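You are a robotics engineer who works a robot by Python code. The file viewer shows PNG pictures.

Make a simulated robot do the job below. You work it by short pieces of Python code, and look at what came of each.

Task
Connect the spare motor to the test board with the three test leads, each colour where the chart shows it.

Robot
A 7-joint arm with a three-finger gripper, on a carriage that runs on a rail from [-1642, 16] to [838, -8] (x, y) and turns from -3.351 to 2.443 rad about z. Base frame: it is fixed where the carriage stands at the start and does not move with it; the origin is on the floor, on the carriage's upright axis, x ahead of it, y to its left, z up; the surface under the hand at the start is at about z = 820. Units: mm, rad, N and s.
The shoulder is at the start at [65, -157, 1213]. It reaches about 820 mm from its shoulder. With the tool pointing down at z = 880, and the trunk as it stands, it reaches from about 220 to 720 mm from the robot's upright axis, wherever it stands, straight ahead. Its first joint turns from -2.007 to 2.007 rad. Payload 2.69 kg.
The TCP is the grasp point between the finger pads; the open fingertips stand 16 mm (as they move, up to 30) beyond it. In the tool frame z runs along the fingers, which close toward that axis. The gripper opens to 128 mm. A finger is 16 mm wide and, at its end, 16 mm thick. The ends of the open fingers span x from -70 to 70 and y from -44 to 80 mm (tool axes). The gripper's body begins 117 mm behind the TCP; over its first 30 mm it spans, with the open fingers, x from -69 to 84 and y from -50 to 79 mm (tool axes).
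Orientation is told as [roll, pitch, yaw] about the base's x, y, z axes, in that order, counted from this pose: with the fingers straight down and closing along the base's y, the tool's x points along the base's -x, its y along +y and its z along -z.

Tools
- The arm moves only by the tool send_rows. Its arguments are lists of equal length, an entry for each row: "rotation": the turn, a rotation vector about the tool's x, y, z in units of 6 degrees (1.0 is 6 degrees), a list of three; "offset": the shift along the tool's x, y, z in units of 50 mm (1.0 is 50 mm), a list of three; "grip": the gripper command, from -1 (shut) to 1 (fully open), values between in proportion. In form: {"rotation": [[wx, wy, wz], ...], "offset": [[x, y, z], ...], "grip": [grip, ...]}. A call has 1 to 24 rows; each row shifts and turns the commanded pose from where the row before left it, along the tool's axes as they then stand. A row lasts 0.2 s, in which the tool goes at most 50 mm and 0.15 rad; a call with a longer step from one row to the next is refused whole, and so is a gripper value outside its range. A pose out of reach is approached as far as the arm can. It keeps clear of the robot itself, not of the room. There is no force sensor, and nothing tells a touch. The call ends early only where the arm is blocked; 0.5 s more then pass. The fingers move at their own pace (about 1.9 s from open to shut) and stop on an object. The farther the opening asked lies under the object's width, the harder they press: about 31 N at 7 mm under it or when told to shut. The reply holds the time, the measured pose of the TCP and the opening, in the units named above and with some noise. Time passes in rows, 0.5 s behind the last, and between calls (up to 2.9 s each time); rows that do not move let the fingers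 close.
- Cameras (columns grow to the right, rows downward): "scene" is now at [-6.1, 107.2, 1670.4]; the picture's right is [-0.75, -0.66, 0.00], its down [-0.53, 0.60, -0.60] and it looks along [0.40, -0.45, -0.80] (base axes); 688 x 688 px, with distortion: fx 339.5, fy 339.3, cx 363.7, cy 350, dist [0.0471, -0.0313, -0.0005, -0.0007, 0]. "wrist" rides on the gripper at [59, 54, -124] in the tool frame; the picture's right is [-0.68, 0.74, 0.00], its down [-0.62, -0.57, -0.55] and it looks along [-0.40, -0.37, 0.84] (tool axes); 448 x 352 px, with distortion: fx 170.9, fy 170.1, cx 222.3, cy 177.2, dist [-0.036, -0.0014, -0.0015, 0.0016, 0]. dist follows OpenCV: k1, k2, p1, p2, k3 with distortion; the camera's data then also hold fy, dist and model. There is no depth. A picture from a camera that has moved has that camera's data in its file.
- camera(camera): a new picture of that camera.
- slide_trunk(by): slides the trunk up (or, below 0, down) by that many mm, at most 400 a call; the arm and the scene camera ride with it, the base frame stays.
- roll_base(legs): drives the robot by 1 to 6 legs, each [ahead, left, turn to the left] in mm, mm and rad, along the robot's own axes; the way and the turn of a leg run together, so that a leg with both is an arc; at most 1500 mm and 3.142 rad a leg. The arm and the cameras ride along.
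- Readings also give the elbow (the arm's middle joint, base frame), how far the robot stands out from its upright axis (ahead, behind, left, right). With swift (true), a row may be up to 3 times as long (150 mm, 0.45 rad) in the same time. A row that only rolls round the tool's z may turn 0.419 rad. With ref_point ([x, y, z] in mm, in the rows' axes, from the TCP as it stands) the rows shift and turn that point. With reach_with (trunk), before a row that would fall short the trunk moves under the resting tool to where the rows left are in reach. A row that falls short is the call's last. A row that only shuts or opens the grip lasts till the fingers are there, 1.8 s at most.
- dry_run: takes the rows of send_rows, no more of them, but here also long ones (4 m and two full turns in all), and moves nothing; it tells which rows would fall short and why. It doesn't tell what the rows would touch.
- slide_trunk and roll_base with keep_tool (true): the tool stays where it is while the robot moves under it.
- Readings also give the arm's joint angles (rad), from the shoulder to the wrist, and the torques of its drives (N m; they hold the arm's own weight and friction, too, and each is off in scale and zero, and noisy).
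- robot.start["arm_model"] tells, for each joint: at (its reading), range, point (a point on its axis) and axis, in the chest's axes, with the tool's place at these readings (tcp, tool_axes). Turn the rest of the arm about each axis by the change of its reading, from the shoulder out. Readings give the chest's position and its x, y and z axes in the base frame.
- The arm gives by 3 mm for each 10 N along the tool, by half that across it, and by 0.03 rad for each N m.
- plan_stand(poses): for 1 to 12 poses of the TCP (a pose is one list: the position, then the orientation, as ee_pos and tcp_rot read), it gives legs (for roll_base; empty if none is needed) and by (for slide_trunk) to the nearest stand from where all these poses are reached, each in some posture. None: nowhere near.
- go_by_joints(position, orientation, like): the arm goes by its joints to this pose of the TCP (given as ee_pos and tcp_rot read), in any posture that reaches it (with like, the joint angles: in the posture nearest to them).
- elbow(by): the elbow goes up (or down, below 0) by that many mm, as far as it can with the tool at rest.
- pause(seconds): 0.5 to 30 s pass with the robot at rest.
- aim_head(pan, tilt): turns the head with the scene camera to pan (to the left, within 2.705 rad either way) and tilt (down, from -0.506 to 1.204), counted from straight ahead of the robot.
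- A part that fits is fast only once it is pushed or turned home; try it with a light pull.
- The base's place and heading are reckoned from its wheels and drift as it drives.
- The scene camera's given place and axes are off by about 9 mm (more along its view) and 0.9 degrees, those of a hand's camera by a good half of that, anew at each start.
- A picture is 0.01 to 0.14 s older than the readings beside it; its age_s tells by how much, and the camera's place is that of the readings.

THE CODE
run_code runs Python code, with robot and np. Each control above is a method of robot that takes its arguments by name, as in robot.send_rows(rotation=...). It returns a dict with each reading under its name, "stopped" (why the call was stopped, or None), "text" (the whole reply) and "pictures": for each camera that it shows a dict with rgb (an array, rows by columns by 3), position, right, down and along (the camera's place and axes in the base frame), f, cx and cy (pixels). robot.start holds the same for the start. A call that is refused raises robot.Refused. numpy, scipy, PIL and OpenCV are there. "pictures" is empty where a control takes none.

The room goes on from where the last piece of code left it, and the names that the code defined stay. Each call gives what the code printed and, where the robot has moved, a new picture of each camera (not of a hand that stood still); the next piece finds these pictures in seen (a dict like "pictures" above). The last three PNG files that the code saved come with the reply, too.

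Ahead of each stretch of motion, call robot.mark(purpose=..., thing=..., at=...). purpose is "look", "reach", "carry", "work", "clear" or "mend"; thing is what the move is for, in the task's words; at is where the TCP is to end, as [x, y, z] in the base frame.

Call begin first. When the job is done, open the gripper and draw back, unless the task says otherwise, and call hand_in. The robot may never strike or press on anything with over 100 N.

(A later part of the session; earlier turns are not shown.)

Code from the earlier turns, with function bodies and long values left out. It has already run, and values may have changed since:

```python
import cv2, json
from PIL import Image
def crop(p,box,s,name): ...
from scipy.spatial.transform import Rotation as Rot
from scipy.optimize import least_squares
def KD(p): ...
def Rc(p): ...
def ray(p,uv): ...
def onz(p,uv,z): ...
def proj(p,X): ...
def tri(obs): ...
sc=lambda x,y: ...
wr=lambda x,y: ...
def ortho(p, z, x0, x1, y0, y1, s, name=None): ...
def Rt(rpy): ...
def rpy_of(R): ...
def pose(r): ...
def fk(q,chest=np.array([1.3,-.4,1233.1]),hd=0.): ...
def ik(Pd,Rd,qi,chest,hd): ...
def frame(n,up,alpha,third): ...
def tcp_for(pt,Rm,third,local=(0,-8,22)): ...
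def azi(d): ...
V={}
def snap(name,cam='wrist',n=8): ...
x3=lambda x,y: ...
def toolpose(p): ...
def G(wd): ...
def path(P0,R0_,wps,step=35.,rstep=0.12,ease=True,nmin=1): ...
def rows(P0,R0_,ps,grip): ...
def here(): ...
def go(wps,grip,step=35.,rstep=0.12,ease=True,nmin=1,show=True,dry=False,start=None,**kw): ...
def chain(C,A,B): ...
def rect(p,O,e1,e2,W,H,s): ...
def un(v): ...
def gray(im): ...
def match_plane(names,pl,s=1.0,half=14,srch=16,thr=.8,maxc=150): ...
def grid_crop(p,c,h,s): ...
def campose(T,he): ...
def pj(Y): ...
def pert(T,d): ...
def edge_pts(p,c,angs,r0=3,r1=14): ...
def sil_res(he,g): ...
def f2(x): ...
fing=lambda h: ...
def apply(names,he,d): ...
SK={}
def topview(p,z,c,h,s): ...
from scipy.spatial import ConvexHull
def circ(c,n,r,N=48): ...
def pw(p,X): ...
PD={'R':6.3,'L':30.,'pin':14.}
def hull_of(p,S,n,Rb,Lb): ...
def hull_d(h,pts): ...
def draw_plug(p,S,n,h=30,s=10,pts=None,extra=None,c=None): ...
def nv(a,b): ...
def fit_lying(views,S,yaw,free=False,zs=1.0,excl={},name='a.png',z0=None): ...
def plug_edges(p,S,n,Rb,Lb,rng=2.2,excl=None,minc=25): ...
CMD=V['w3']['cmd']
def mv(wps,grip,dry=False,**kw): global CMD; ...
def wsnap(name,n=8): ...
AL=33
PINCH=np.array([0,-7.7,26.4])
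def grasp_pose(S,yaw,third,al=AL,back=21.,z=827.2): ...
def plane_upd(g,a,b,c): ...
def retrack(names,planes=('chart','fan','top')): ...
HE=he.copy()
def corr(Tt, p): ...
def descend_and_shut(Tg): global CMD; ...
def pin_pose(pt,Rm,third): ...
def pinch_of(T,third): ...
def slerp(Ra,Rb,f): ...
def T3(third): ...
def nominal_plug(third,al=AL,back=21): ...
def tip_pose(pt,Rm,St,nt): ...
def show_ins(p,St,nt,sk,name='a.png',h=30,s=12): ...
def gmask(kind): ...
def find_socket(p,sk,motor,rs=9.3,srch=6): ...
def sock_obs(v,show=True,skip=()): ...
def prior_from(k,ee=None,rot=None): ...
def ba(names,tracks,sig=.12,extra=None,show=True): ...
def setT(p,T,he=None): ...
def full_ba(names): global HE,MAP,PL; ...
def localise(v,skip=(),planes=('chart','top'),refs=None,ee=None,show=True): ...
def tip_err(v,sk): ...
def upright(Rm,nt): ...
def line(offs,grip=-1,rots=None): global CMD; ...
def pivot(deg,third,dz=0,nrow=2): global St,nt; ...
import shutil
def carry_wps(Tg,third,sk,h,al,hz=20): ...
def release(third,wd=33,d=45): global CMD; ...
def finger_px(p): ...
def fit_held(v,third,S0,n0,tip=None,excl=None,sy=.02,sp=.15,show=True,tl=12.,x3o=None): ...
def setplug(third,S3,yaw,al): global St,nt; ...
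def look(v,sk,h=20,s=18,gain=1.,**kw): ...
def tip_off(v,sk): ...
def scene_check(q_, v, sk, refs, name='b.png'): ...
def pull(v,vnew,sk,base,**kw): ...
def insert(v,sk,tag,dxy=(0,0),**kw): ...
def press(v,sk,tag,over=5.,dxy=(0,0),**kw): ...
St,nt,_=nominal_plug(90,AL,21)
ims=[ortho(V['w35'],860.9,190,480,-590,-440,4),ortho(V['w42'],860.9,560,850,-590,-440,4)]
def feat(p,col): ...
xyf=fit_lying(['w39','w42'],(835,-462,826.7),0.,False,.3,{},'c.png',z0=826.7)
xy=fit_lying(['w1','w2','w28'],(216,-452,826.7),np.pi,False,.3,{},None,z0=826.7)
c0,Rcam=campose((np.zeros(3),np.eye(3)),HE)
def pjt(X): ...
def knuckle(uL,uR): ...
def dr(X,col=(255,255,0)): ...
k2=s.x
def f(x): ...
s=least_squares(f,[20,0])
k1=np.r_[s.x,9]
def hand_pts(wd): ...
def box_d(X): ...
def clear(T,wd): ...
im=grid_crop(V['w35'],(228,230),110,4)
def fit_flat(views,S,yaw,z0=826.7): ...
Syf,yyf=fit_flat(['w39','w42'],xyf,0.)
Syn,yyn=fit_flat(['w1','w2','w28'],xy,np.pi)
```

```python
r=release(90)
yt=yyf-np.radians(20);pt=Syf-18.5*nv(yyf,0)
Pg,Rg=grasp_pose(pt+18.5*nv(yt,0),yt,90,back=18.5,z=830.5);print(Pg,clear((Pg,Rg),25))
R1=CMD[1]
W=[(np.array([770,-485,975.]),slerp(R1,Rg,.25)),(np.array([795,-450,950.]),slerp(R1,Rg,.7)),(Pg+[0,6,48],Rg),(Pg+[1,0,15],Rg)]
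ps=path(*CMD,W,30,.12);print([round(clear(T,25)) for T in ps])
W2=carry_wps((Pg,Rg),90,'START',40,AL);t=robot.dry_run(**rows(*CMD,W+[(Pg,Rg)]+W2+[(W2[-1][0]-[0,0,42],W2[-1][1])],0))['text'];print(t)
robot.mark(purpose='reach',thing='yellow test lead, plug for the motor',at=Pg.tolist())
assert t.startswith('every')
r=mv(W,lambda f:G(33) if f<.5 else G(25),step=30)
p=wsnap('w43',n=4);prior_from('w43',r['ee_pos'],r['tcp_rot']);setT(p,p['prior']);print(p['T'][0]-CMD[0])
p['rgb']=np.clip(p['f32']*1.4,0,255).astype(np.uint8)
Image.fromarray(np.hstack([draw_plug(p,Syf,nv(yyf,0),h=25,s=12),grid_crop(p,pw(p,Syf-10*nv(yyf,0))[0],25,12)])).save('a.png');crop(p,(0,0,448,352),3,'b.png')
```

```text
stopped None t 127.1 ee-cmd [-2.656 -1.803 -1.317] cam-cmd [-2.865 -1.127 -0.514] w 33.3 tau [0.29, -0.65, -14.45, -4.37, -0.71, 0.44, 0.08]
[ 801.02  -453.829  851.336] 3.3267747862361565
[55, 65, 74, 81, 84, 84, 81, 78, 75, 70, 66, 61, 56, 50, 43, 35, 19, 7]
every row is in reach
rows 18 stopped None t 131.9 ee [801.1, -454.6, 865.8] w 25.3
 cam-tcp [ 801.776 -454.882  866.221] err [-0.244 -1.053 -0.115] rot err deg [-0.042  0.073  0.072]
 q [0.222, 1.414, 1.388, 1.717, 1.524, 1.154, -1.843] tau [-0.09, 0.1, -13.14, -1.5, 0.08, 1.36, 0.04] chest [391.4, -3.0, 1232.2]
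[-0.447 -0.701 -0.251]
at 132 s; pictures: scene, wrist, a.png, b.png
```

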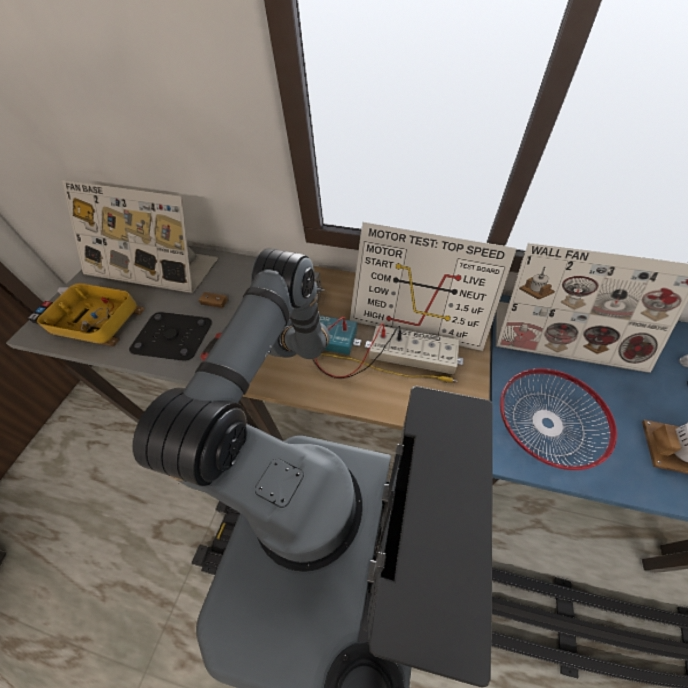

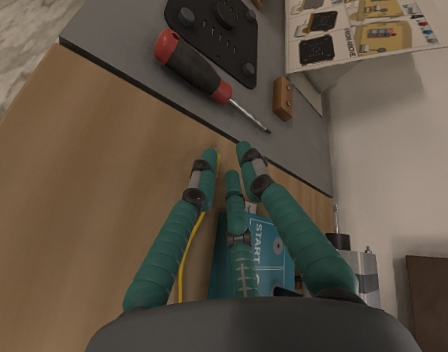

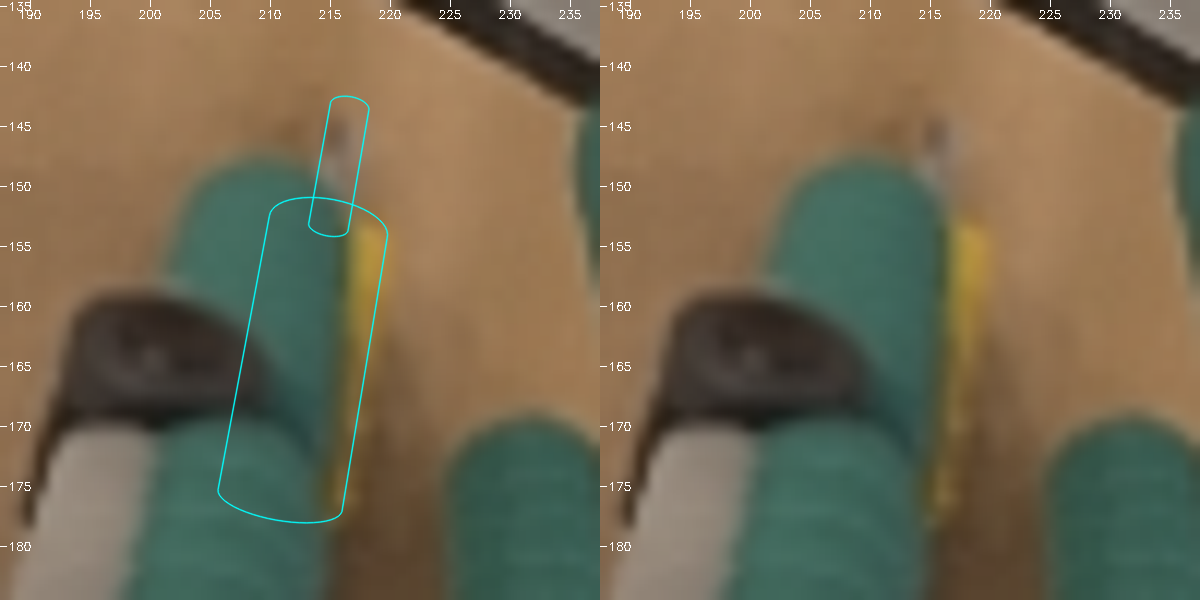

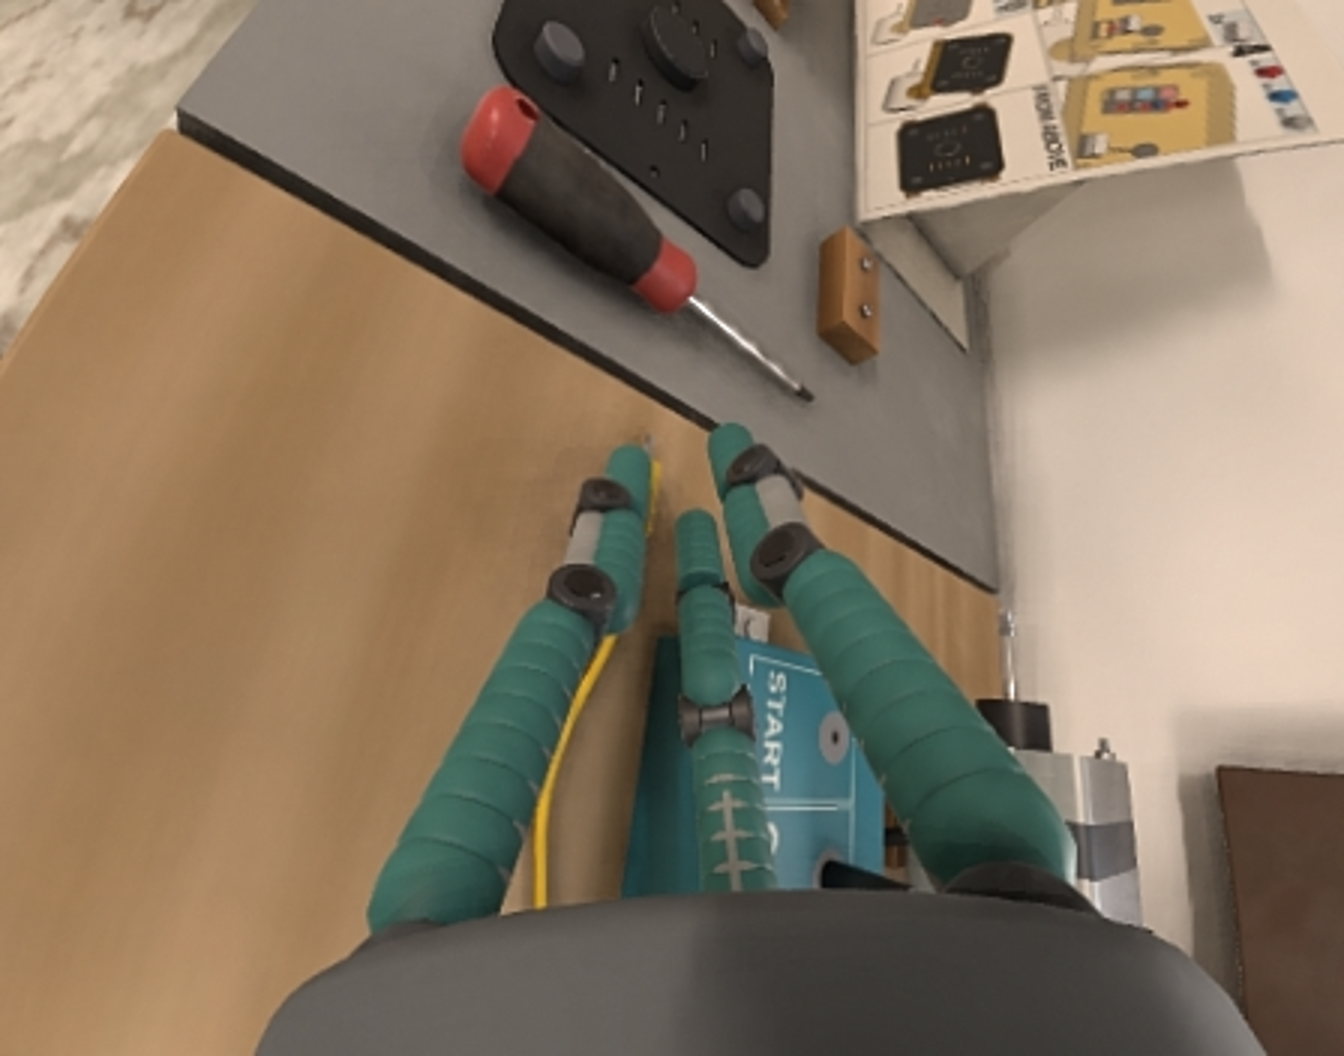

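```python
r=line([(-.6,.7,-6),(-.6,.9,-12),(-.6,2,-14.6),(-.3,8,-14.6),(0,14,-14.6)],G(25))
p=wsnap('w44',n=4);prior_from('w44',r['ee_pos'],r['tcp_rot']);setT(p,p['prior']);print(p['T'][0]-CMD[0],pinch_of(p['T'],90))
p['rgb']=np.clip(p['f32']*1.4,0,255).astype(np.uint8)
Image.fromarray(np.hstack([draw_plug(p,Syf+[0,11,0],nv(yyf,0),h=25,s=12,c=(222,160)),grid_crop(p,(222,160),25,12)])).save('a.png')
```

```text
stopped None t 133.3 ee-cmd [-1.42  -1.171 -0.736] cam-cmd [-0.995 -1.176 -1.648] w 24.6 tau [-0.31, -0.27, -11.18, -0.7, -0.39, 0.7, 0.04]
[-0.929 -0.902 -0.917] [ 817.845 -447.172  829.985]
at 133 s; pictures: scene, wrist, a.png
```

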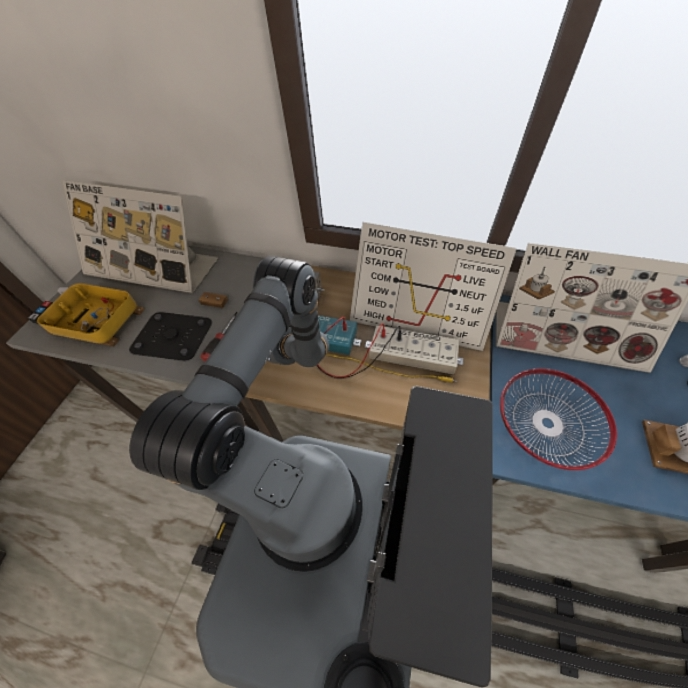

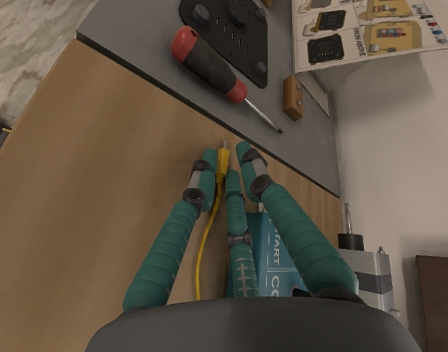

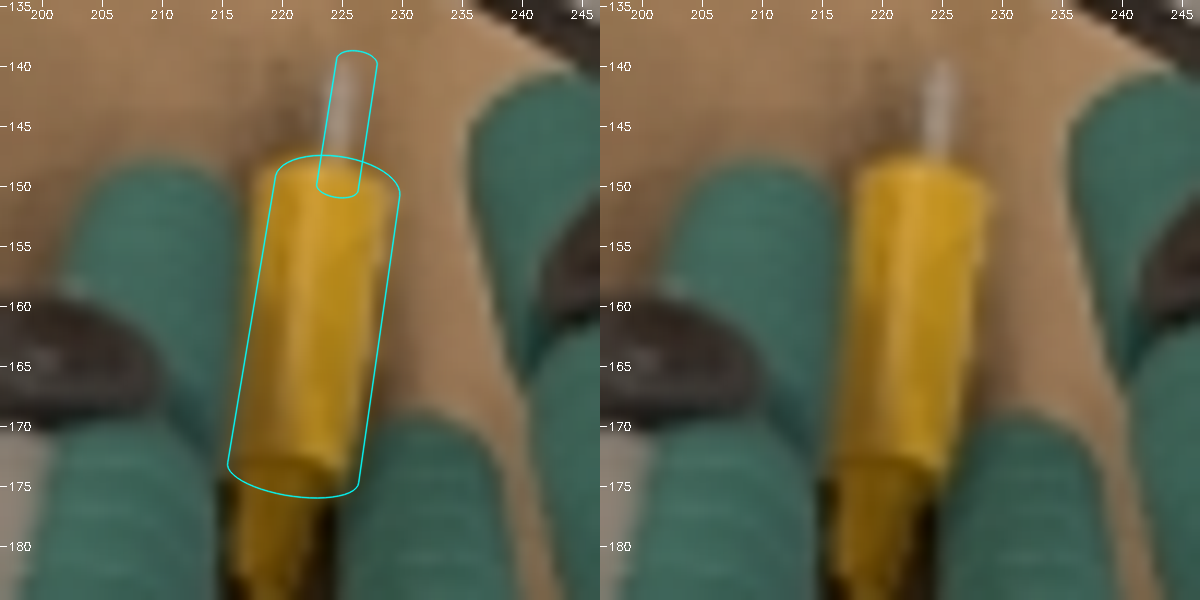

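```python
COL='y';Sy,yy=fit_flat(['w44'],Syf+[0,12,0],0.)
Tt=grasp_pose(Sy,yy,90,back=20,z=824.7);Tg=corr(Tt,V['w44'])
def align_and_shut(Tg,third,wd=25):
    global CMD
    g0=pinch_of(CMD,third);g1=pinch_of(Tg,third);ps=[]
    for f in(.25,.55,.85,1.):
        g=g0+(g1-g0)*min(1,f*1.5);g[2]=g0[2]+.5 if f<.8 else (g0[2]-1.5 if f<1 else g1[2]+1.5)
        ps.append(pin_pose(g,slerp(CMD[1],Tg[1],f),third))
    ps+=[Tg,Tg];print('clearances',[round(clear(T,wd),1) for T in ps])
    assert min(clear(T,wd) for T in ps)>2
    r=robot.send_rows(**rows(*CMD,ps,[G(wd)]*5+[-1]));CMD=Tg
    print(r['stopped'],r['clock'],np.array(r['ee_pos'])-Tg[0],'w',r['gripper_width'],r['joint torques']);return r
r=align_and_shut(Tg,90)
p=wsnap('w45',n=3);p['mask']=gmask('c');p['closed']=True;p['rgb']=np.clip(p['f32']*1.4,0,255).astype(np.uint8)
St,nt,_=nominal_plug(90,AL,21);S_,n_=fit_held('w45',90,St,nt,sp=.05,sy=.04)
Image.fromarray(np.hstack([p['img'],grid_crop(p,(230,150),18,13)])).save('a.png')
```

```text
[ 835.553 -447.753] 1.4848471461298893 0.25093564054063555
clearances [np.float64(12.8), np.float64(7.8), np.float64(5.5), np.float64(1.5), np.float64(0.7), np.float64(0.7)]
Traceback (most recent call last):
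  File "code71", line 14, in <module>
    r=align_and_shut(Tg,90)
  File "code71", line 11, in align_and_shut
    assert min(clear(T,wd) for T in ps)>2
           ^^^^^^^^^^^^^^^^^^^^^^^^^^^^^^
AssertionError
at 133 s; pictures: none, as the robot has not moved
```

```python
yt=yy-np.radians(4);pt=Sy-20*nv(yy,0)
Tg=corr(grasp_pose(pt+20*nv(yt,0),yt,90,back=20,z=824.7),V['w44'])
r=align_and_shut(Tg,90,24.6)
p=wsnap('w45',n=3);p['mask']=gmask('c');p['closed']=True;p['rgb']=np.clip(p['f32']*1.4,0,255).astype(np.uint8)
St,nt,_=nominal_plug(90,AL,21);S_,n_=fit_held('w45',90,St,nt,sp=.03,sy=.08)
Image.fromarray(np.hstack([p['img'],grid_crop(p,(230,150),18,13)])).save('a.png')
```

```text
clearances [np.float64(13.6), np.float64(9.2), np.float64(6.3), np.float64(5.5), np.float64(5.1), np.float64(5.1)]
None 139.4 [-1.858 -2.919  2.547] w 14.2 [-1.0, -1.07, -10.39, -0.65, -0.66, -0.08, 0.09]
w45 S3 [ 2.16  1.95 43.78] yaw,alpha [ 7.  34.7] e 0.11 back 19.9 off [-0.3 -1.6  1.1] tip3 [ 3.87  9.85 55.21] n 30
at 140 s; pictures: scene, wrist, a.png
```

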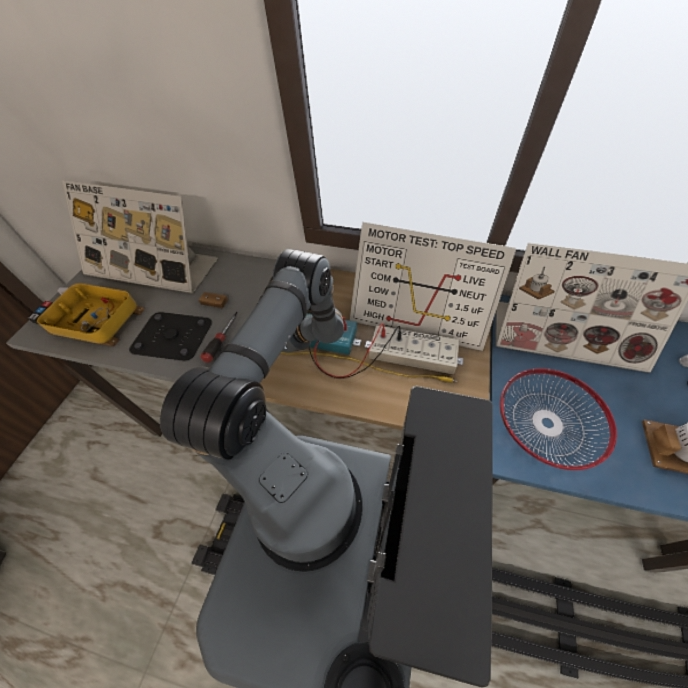

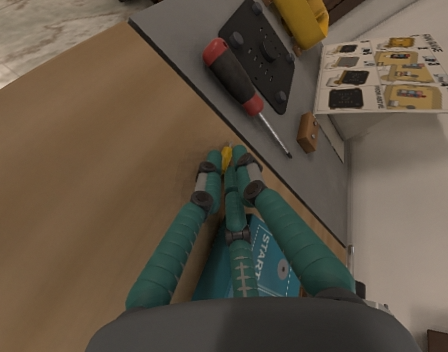

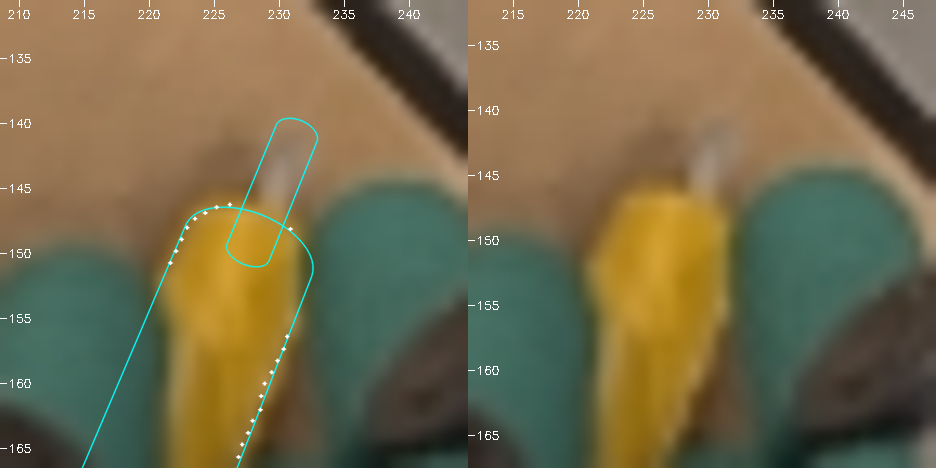

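```python
def fit_held(v,third,S0,n0,tip=None,excl=None,sy=.02,sp=.15,show=True,tl=12.,x3o=None,y0=0.,off=None,a0=None):
    p=V[v];T=p['T'];M=T3(third);S3=M.T@S0;n3=M.T@n0;x=np.r_[S3,np.arcsin(n3[0]),np.arctan2(n3[1],n3[2]),.2];x0=x.copy()
    if a0: x0[4]=np.radians(a0)
    x3o=(.3 if third==330 else -.3) if x3o is None else x3o
    def get(x):
        n=np.array([np.sin(x[3]),np.cos(x[3])*np.sin(x[4]),np.cos(x[3])*np.cos(x[4])]);return M@x[:3],M@n,n
    for it in range(5):
        S,n,_=get(x);E=plug_edges(p,T[0]+T[1]@S,T[1]@n,PD['R'],PD['L'],excl=excl,rng=2.6 if it<2 else 2.)
        def f(x):
            S,n,n3=get(x);Sw,nw=T[0]+T[1]@S,T[1]@n;b=(x[:3]-PINCH)@n3;c=x[:3]-b*n3-PINCH
            r=[(hull_d(hull_of(p,Sw,nw,PD['R'],PD['L'])[1],E)+x[5])/.3,[(c[0]-x3o)/.2,(x[3]-np.radians(y0))/sy,(x[4]-x0[4])/sp,(x[1]-x0[1])/4,(x[2]-x0[2])/4,(x[5]-.2)/.2]]
            if tip is not None: r.append((pw(p,Sw+tl*nw)[0]-tip)/np.array(.2))
            if off is not None: r.append([(c@[0,np.cos(x[4]),-np.sin(x[4])]-off)/.3])
            return np.concatenate(r)
        s=least_squares(f,x,loss='soft_l1',x_scale=[1,1,1,.03,.03,.3]);x=s.x
    S,n,n3=get(x);b=(x[:3]-PINCH)@n3
    print(v,'S3',x[:3].round(2),'yaw,alpha',np.degrees(x[3:5]).round(1),'e',x[5].round(2),'back',round(b,1),'off',(x[:3]-b*n3-PINCH).round(1),'tip3',(x[:3]+PD['pin']*n3).round(2),'n',len(E))
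    if show: p['img']=draw_plug(p,T[0]+T[1]@S,T[1]@n,h=18,s=13,pts=E,c=pw(p,T[0]+T[1]@S)[0])
    return S,n
S_,n_=fit_held('w45',90,S_,n_,sp=.01,sy=.1,y0=5,off=-1.,a0=33)
g=pinch_of(CMD,90);Ri=frame((0,0,-1),azi(45),AL,90)
robot.mark(purpose='carry',thing='yellow test lead plug to the motor START socket',at=tip_pose(SK['START']+[0,0,5],Ri,S_,n_)[0].tolist())
r=mv([pin_pose(g+[0,2,22],slerp(CMD[1],Ri,.05),90),pin_pose(g+[-6,-2,52],slerp(CMD[1],Ri,.22),90)],-1,step=14,rstep=.07)
p=wsnap('w46',n=4);p['mask']=gmask('c');p['closed']=True;p['rgb']=np.clip(p['f32']*1.5,0,255).astype(np.uint8)
S_,n_=fit_held('w46',90,S_,n_,sp=.03,sy=.05,y0=5,off=-1.,a0=33);Image.fromarray(np.hstack([p['img'],grid_crop(p,(230,150),18,13),V['w45']['img']])).save('a.png')
```

```text
w45 S3 [ 2.28  1.9  43.27] yaw,alpha [ 6.5 33.2] e 0.15 back 19.5 off [ 0.1 -1.   0.7] tip3 [ 3.87  9.51 54.91] n 28
rows 7 stopped None t 141.8 ee [799.9, -448.2, 900.6] w 14.2
 cam-tcp [ 799.11  -446.678  902.275] err [-0.991  0.943 -0.759] rot err deg [-0.027  0.031 -0.103]
 q [0.349, 1.147, 1.108, 1.684, 1.023, 0.827, -1.422] tau [-0.16, 0.02, -13.86, -2.83, 0.49, 1.07, -0.01] chest [391.2, -3.9, 1231.3]
w46 S3 [ 1.59  2.6  45.06] yaw,alpha [ 4.8 32. ] e 0.31 back 21.3 off [-0.2 -1.   0.6] tip3 [ 2.77  9.99 56.9 ] n 28
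at 143 s; pictures: scene, wrist, a.png
```

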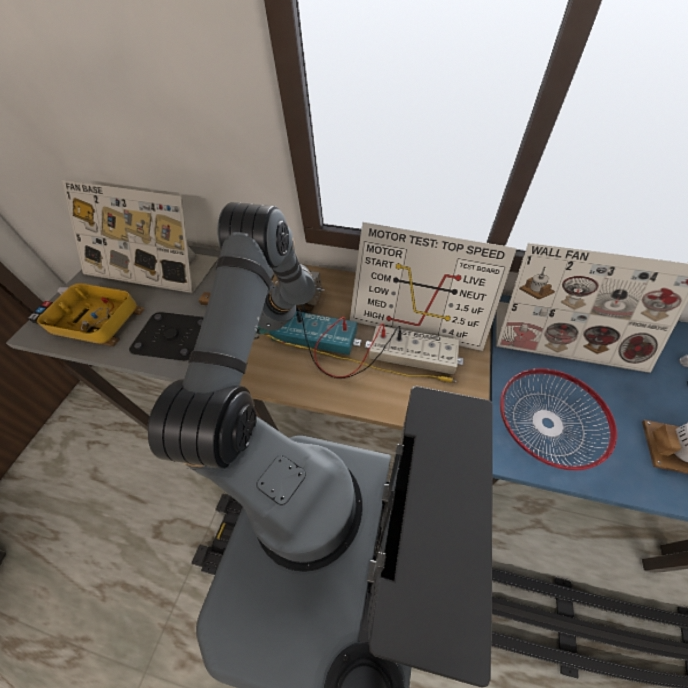

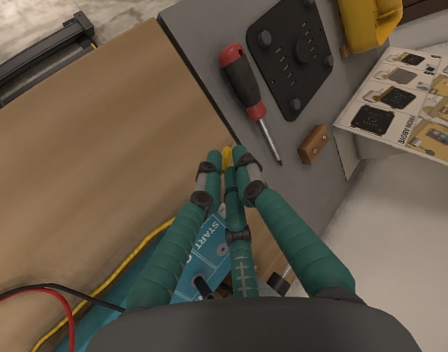

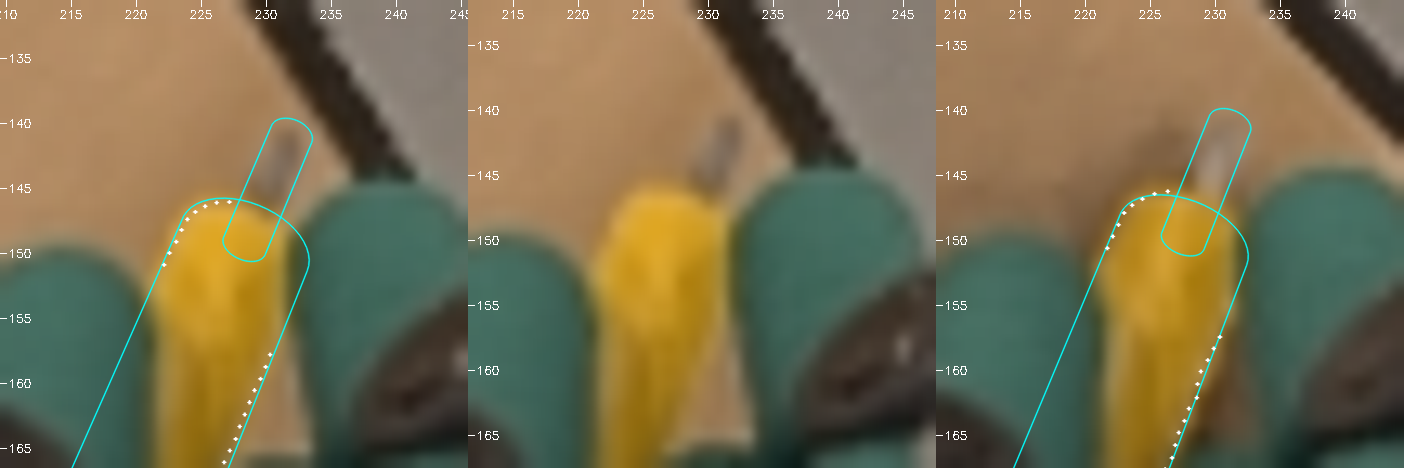

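```python
setplug(90,(1.7,2.5,44.8),5,32.4);R1=CMD[1];Ri=upright(frame((0,0,-1),azi(45),AL,90),nt)
W2=[pin_pose((792,-475,915),slerp(R1,Ri,.35),90),pin_pose((762,-515,935),slerp(R1,Ri,.8),90),tip_pose(SK['START']+[4,3,26],Ri,St,nt),tip_pose(SK['START']+[2.2,-.8,6.5],Ri,St,nt)]
ps=path(*CMD,W2,20,.09);t=robot.dry_run(**rows(*CMD,ps+[tip_pose(SK['START']+[0,0,-22],Ri,St,nt)],-1))['text'];print(t);assert t.startswith('every')
r=mv(W2,-1,step=20,rstep=.09)
SKIPM=('LIVE','NEUT','1.5','2.5','4','HIGH','COM');REFS={'chart':['w1','w14'],'top':['w39','w24'],'fan':['w3']}
p=look('w47','START',skip=SKIPM,gain=1.4);S_,n_=fit_held('w47',90,St,nt,sp=.03,sy=.05,y0=5,off=-1.,a0=33);crop(p,(0,0,448,352),3,'b.png')
```

```text
every row is in reach
rows 17 stopped None t 148.5 ee [757.1, -528.3, 919.1] w 14.2
 cam-tcp [ 757.317 -527.51   919.786] err [-1.26   0.052 -0.749] rot err deg [-0.143  0.054  0.01 ]
 q [0.237, 0.738, 1.126, 1.389, -1.173, 0.777, 0.424] tau [-0.36, 0.06, -15.55, -4.24, -0.52, 0.16, 0.08] chest [391.1, -4.0, 1231.4]
w47 sockets 3 pts 99 res [0.49 0.03 0.07] 0.11 d [ 0.17 -0.01 -0.05  3.63  0.41  1.38] vs cmd [-1.25 -0.49 -0.74]
tip - socket [ 0.907 -1.112  5.711] axis [-0.001  0.004 -1.   ]
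w47 S3 [ 1.54  2.56 43.98] yaw,alpha [ 5.1 33.2] e 0.23 back 20.4 off [-0.3 -0.9  0.6] tip3 [ 2.78 10.2  55.65] n 27
at 149 s; pictures: scene, wrist, a.png, b.png
```

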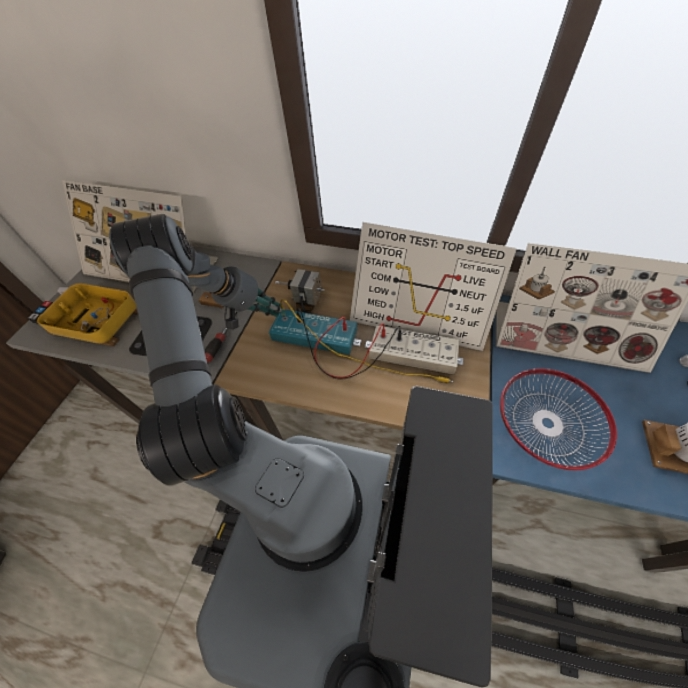

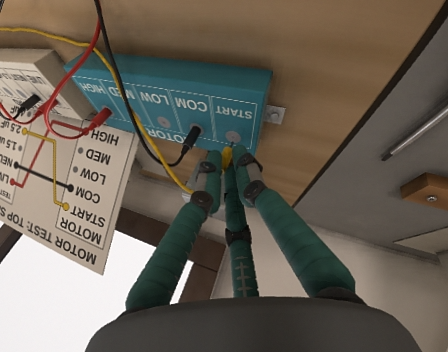

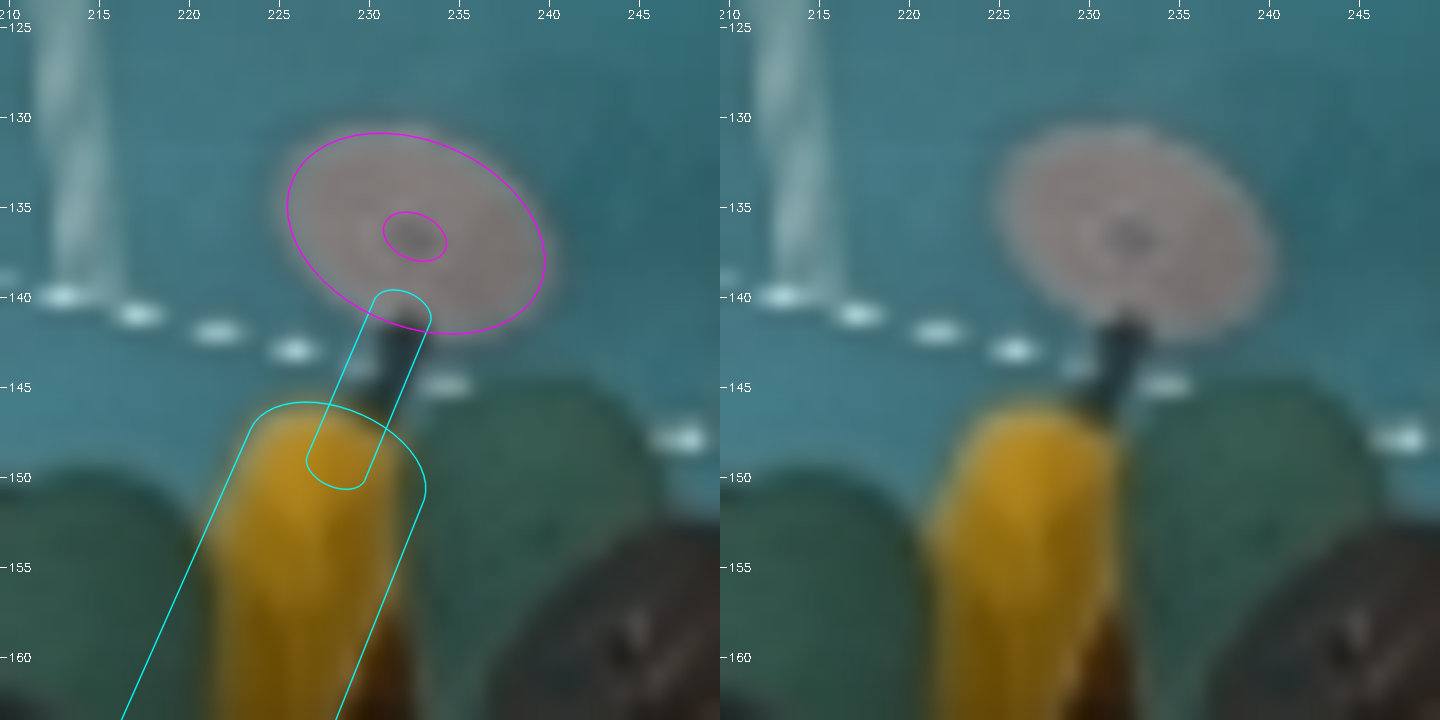

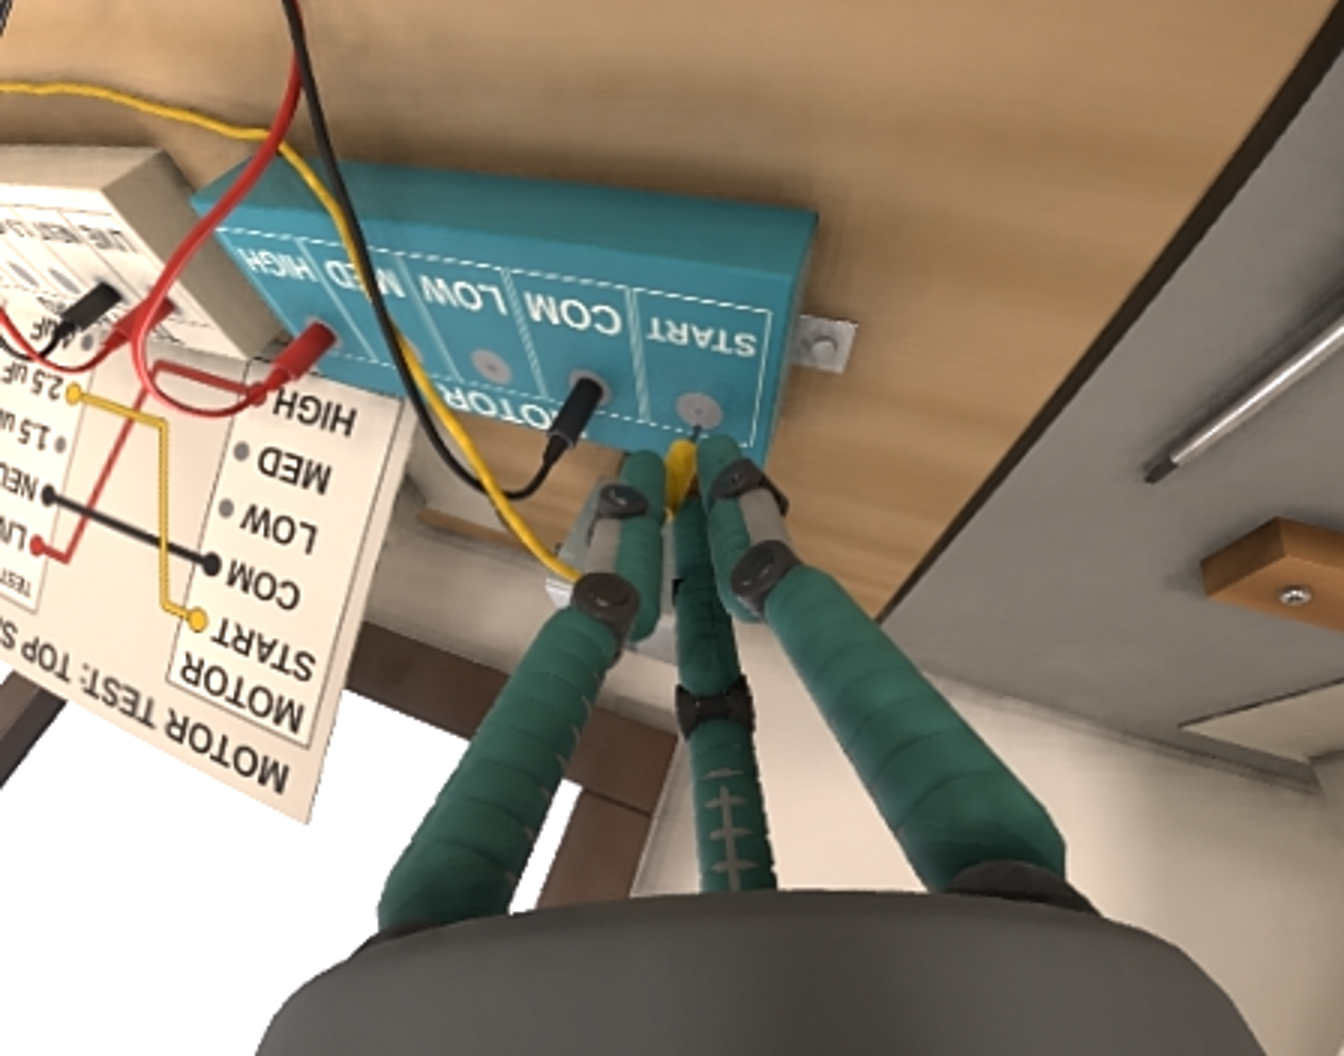

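```python
St,nt=fit_held('w47',90,St,nt,sp=.03,sy=.03,y0=5,off=-1.,a0=33,tip=(232.2,141.9),tl=12.5);tip_err('w47',SK['START'])
base,e2=insert('w47','START','w48',skip=SKIPM+('MED',),gain=1.4)
```

```text
w47 S3 [ 1.44  2.85 43.82] yaw,alpha [ 4.7 34.2] e 0.18 back 20.4 off [-0.2 -0.9  0.6] tip3 [ 2.59 10.69 55.36] n 27
tip - socket [ 1.99  -0.414  6.38 ] axis [ 0.024  0.022 -0.999]
stopped None t 150.8 ee-cmd [-1.188  0.349 -0.255] cam-cmd [-3.064  1.002  1.455] w 14.2 tau [1.17, -0.13, -14.86, -3.99, -0.53, 0.04, 0.04]
w48 sockets 2 pts 96 res [0.07 0.11] 0.11 d [0.31 0.17 0.08 3.08 0.63 0.22] vs cmd [-1.28  0.66  0.51]
tip - socket [-0.108  1.202 -3.238] axis [ 0.023  0.023 -0.999]
at 152 s; pictures: scene, wrist, a.png
```

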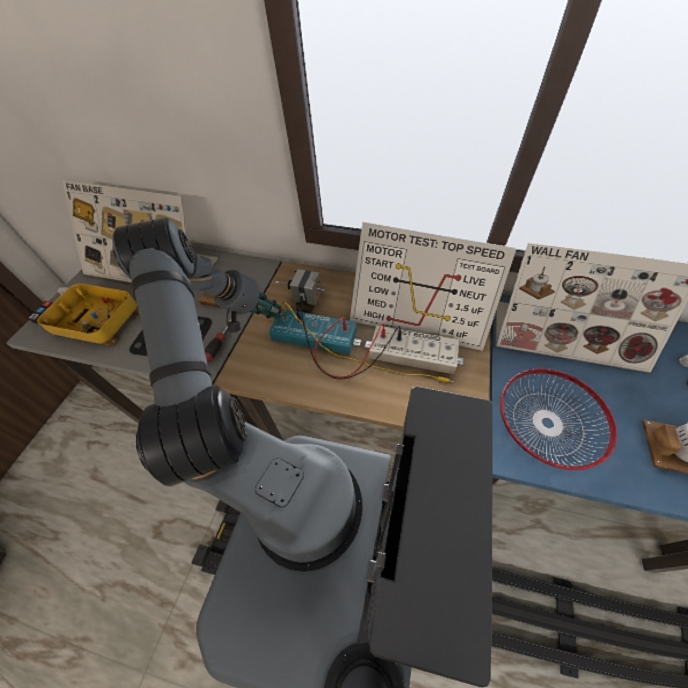

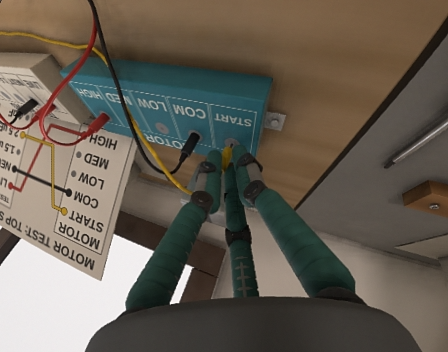

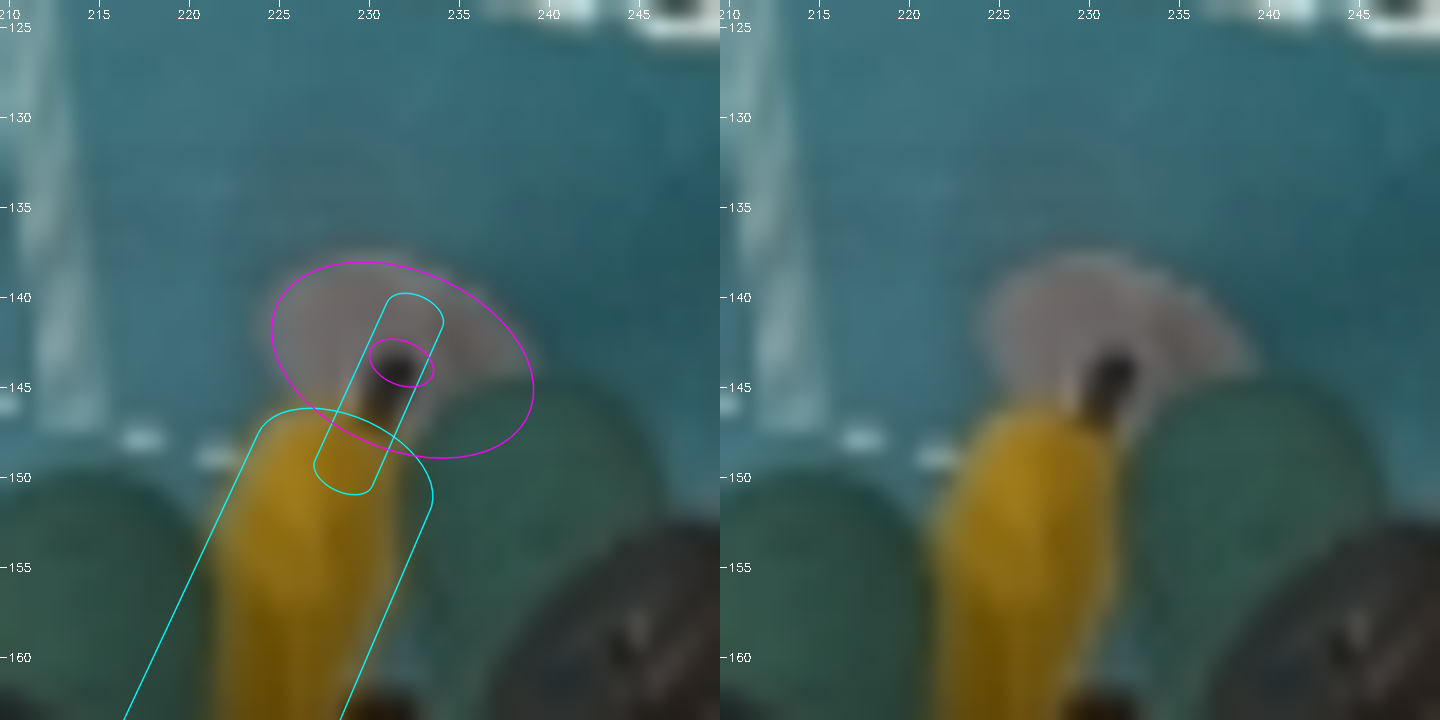

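```python
SKIPM=SKIPM+('MED',)
p=press('w48','START','w49',over=4.5,dxy=(.2,.9),skip=SKIPM,gain=1.4);shutil.copy('a.png','b.png')
if tip_off('w49','START')[2]<-12.3: p=pull('w49','w50','START',-.3,skip=SKIPM,gain=1.4)
```

```text
stopped None t 154.9 ee-cmd [-0.188 -0.451  6.307] cam-cmd [-1.483 -0.683  5.658] w 14.2 tau [0.92, 1.1, -8.53, -1.81, 0.31, -0.61, 0.11]
w49 sockets 1 pts 84 res [0.05] 0.1 d [-0.38  0.85  1.27  1.58  2.66  1.39] vs cmd [-1.03  0.42  5.86]
tip - socket [  0.142   1.217 -12.704] axis [ 0.019  0.011 -1.   ]
stopped None t 156.7 ee-cmd [-0.388 -0.851 -1.552] cam-cmd [-2.511 -0.138 -1.181] w 14.2 tau [1.84, 0.53, -16.98, -4.8, -1.03, 0.44, -0.01]
w50 sockets 1 pts 80 res [0.07] 0.1 d [-0.03  0.24 -0.77  5.03 -0.47  1.16] vs cmd [-1.24 -0.06 -1.92]
tip - socket [  0.29    1.502 -12.646] axis [ 0.025  0.026 -0.999]
tool rose by [0.15 0.29 0.06]
at 158 s; pictures: scene, wrist, b.png, a.png
```

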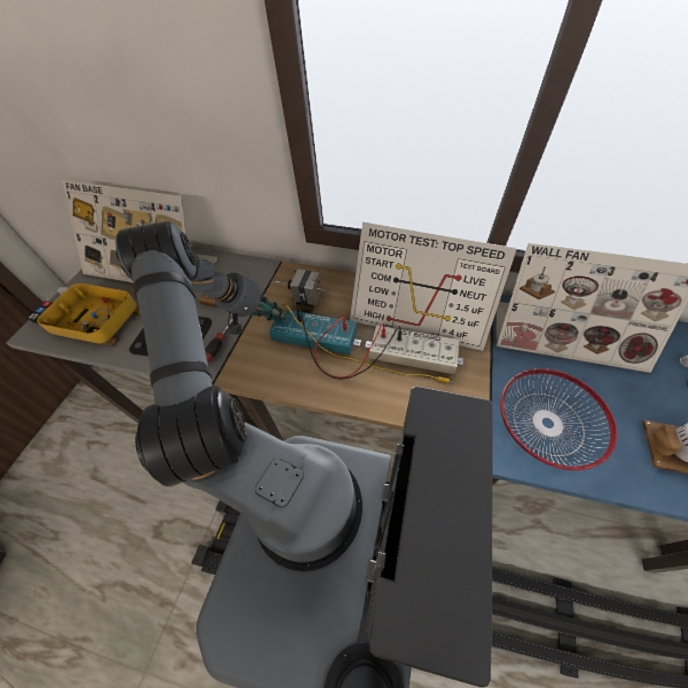

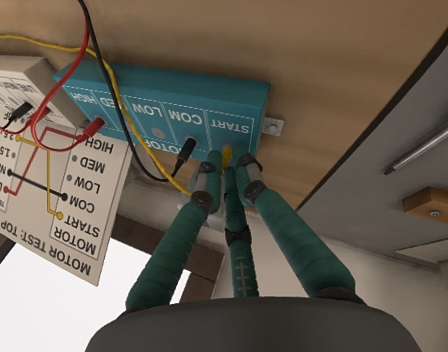

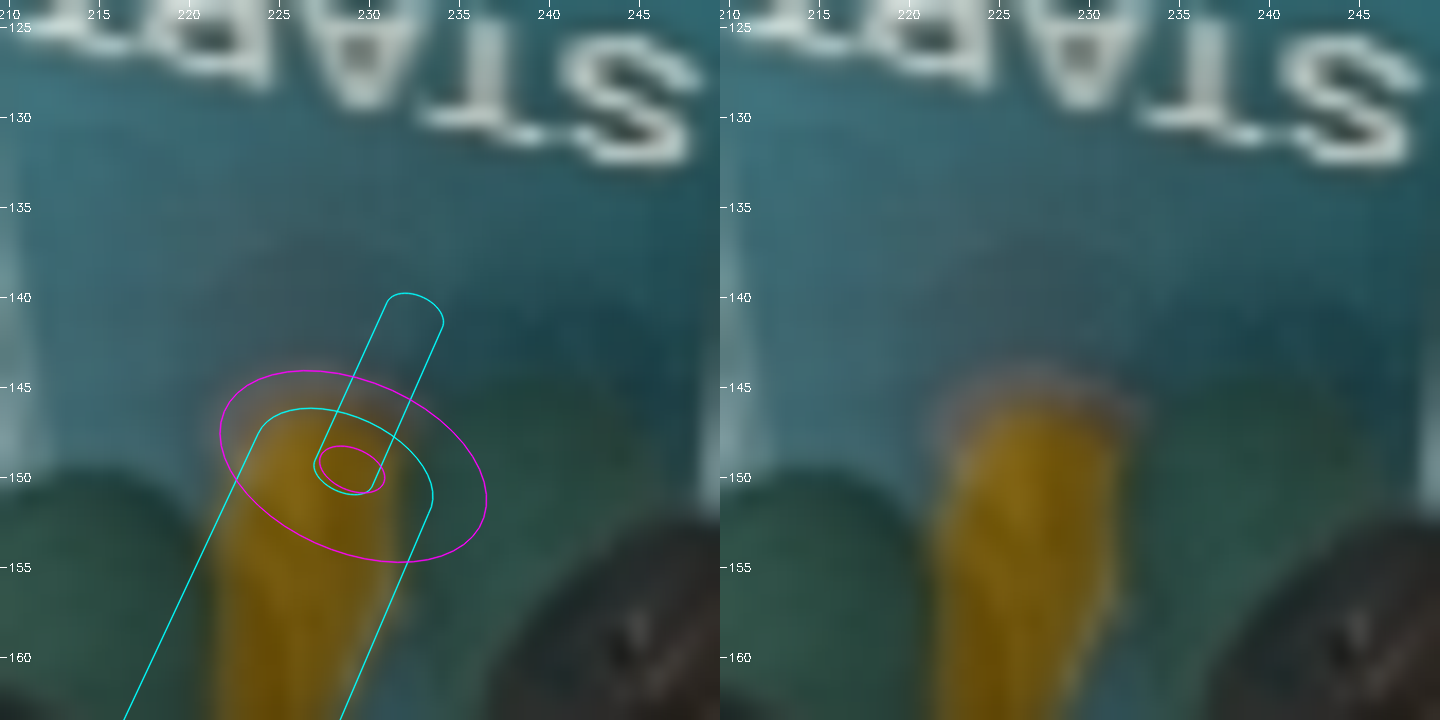

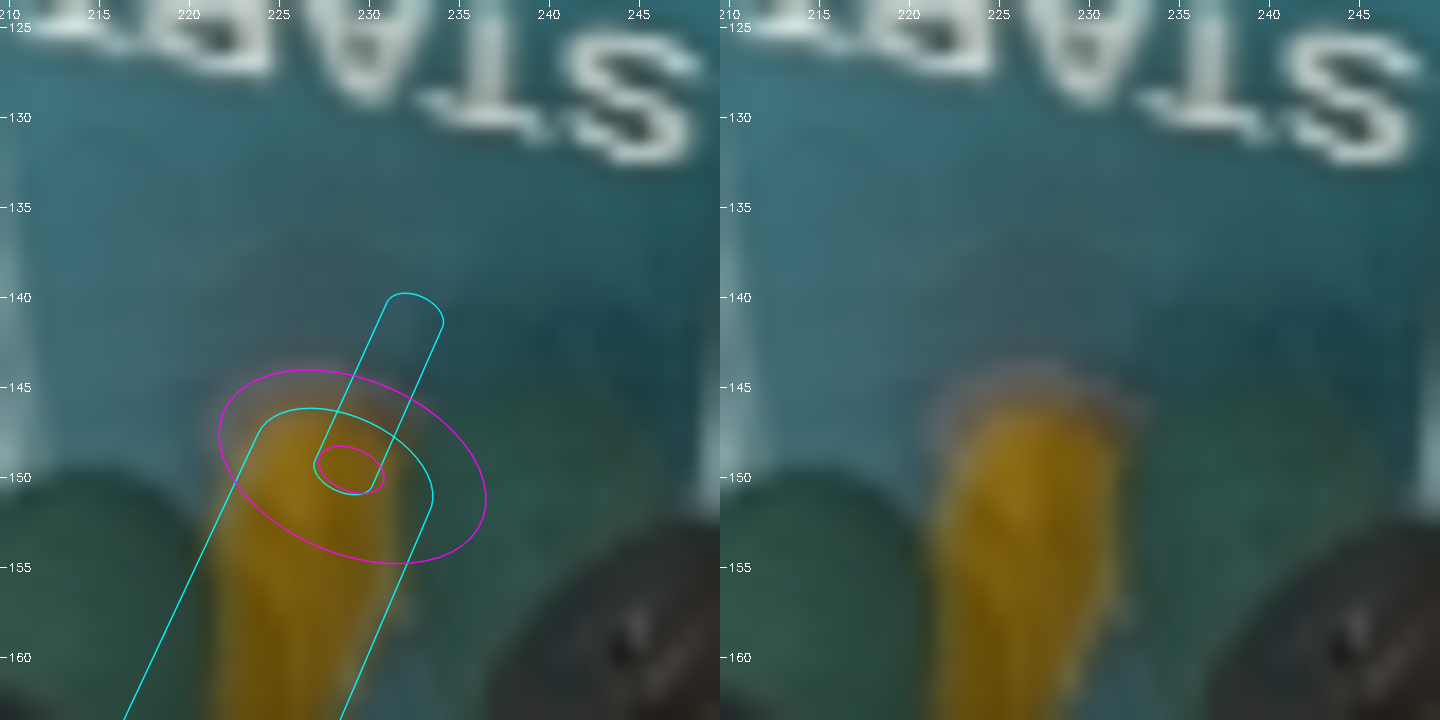

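```python
q_=snap('s4','scene',n=4);sp_=q_
Image.fromarray(np.hstack([grid_crop(q_,(385,352),72,6),grid_crop(V['s3'],(385,352),72,6)])).save('a.png')
Image.fromarray(grid_crop(V['w42'],(80,78),78,6)).save('b.png')
```

```text
at 160 s; pictures: a.png, b.png
```

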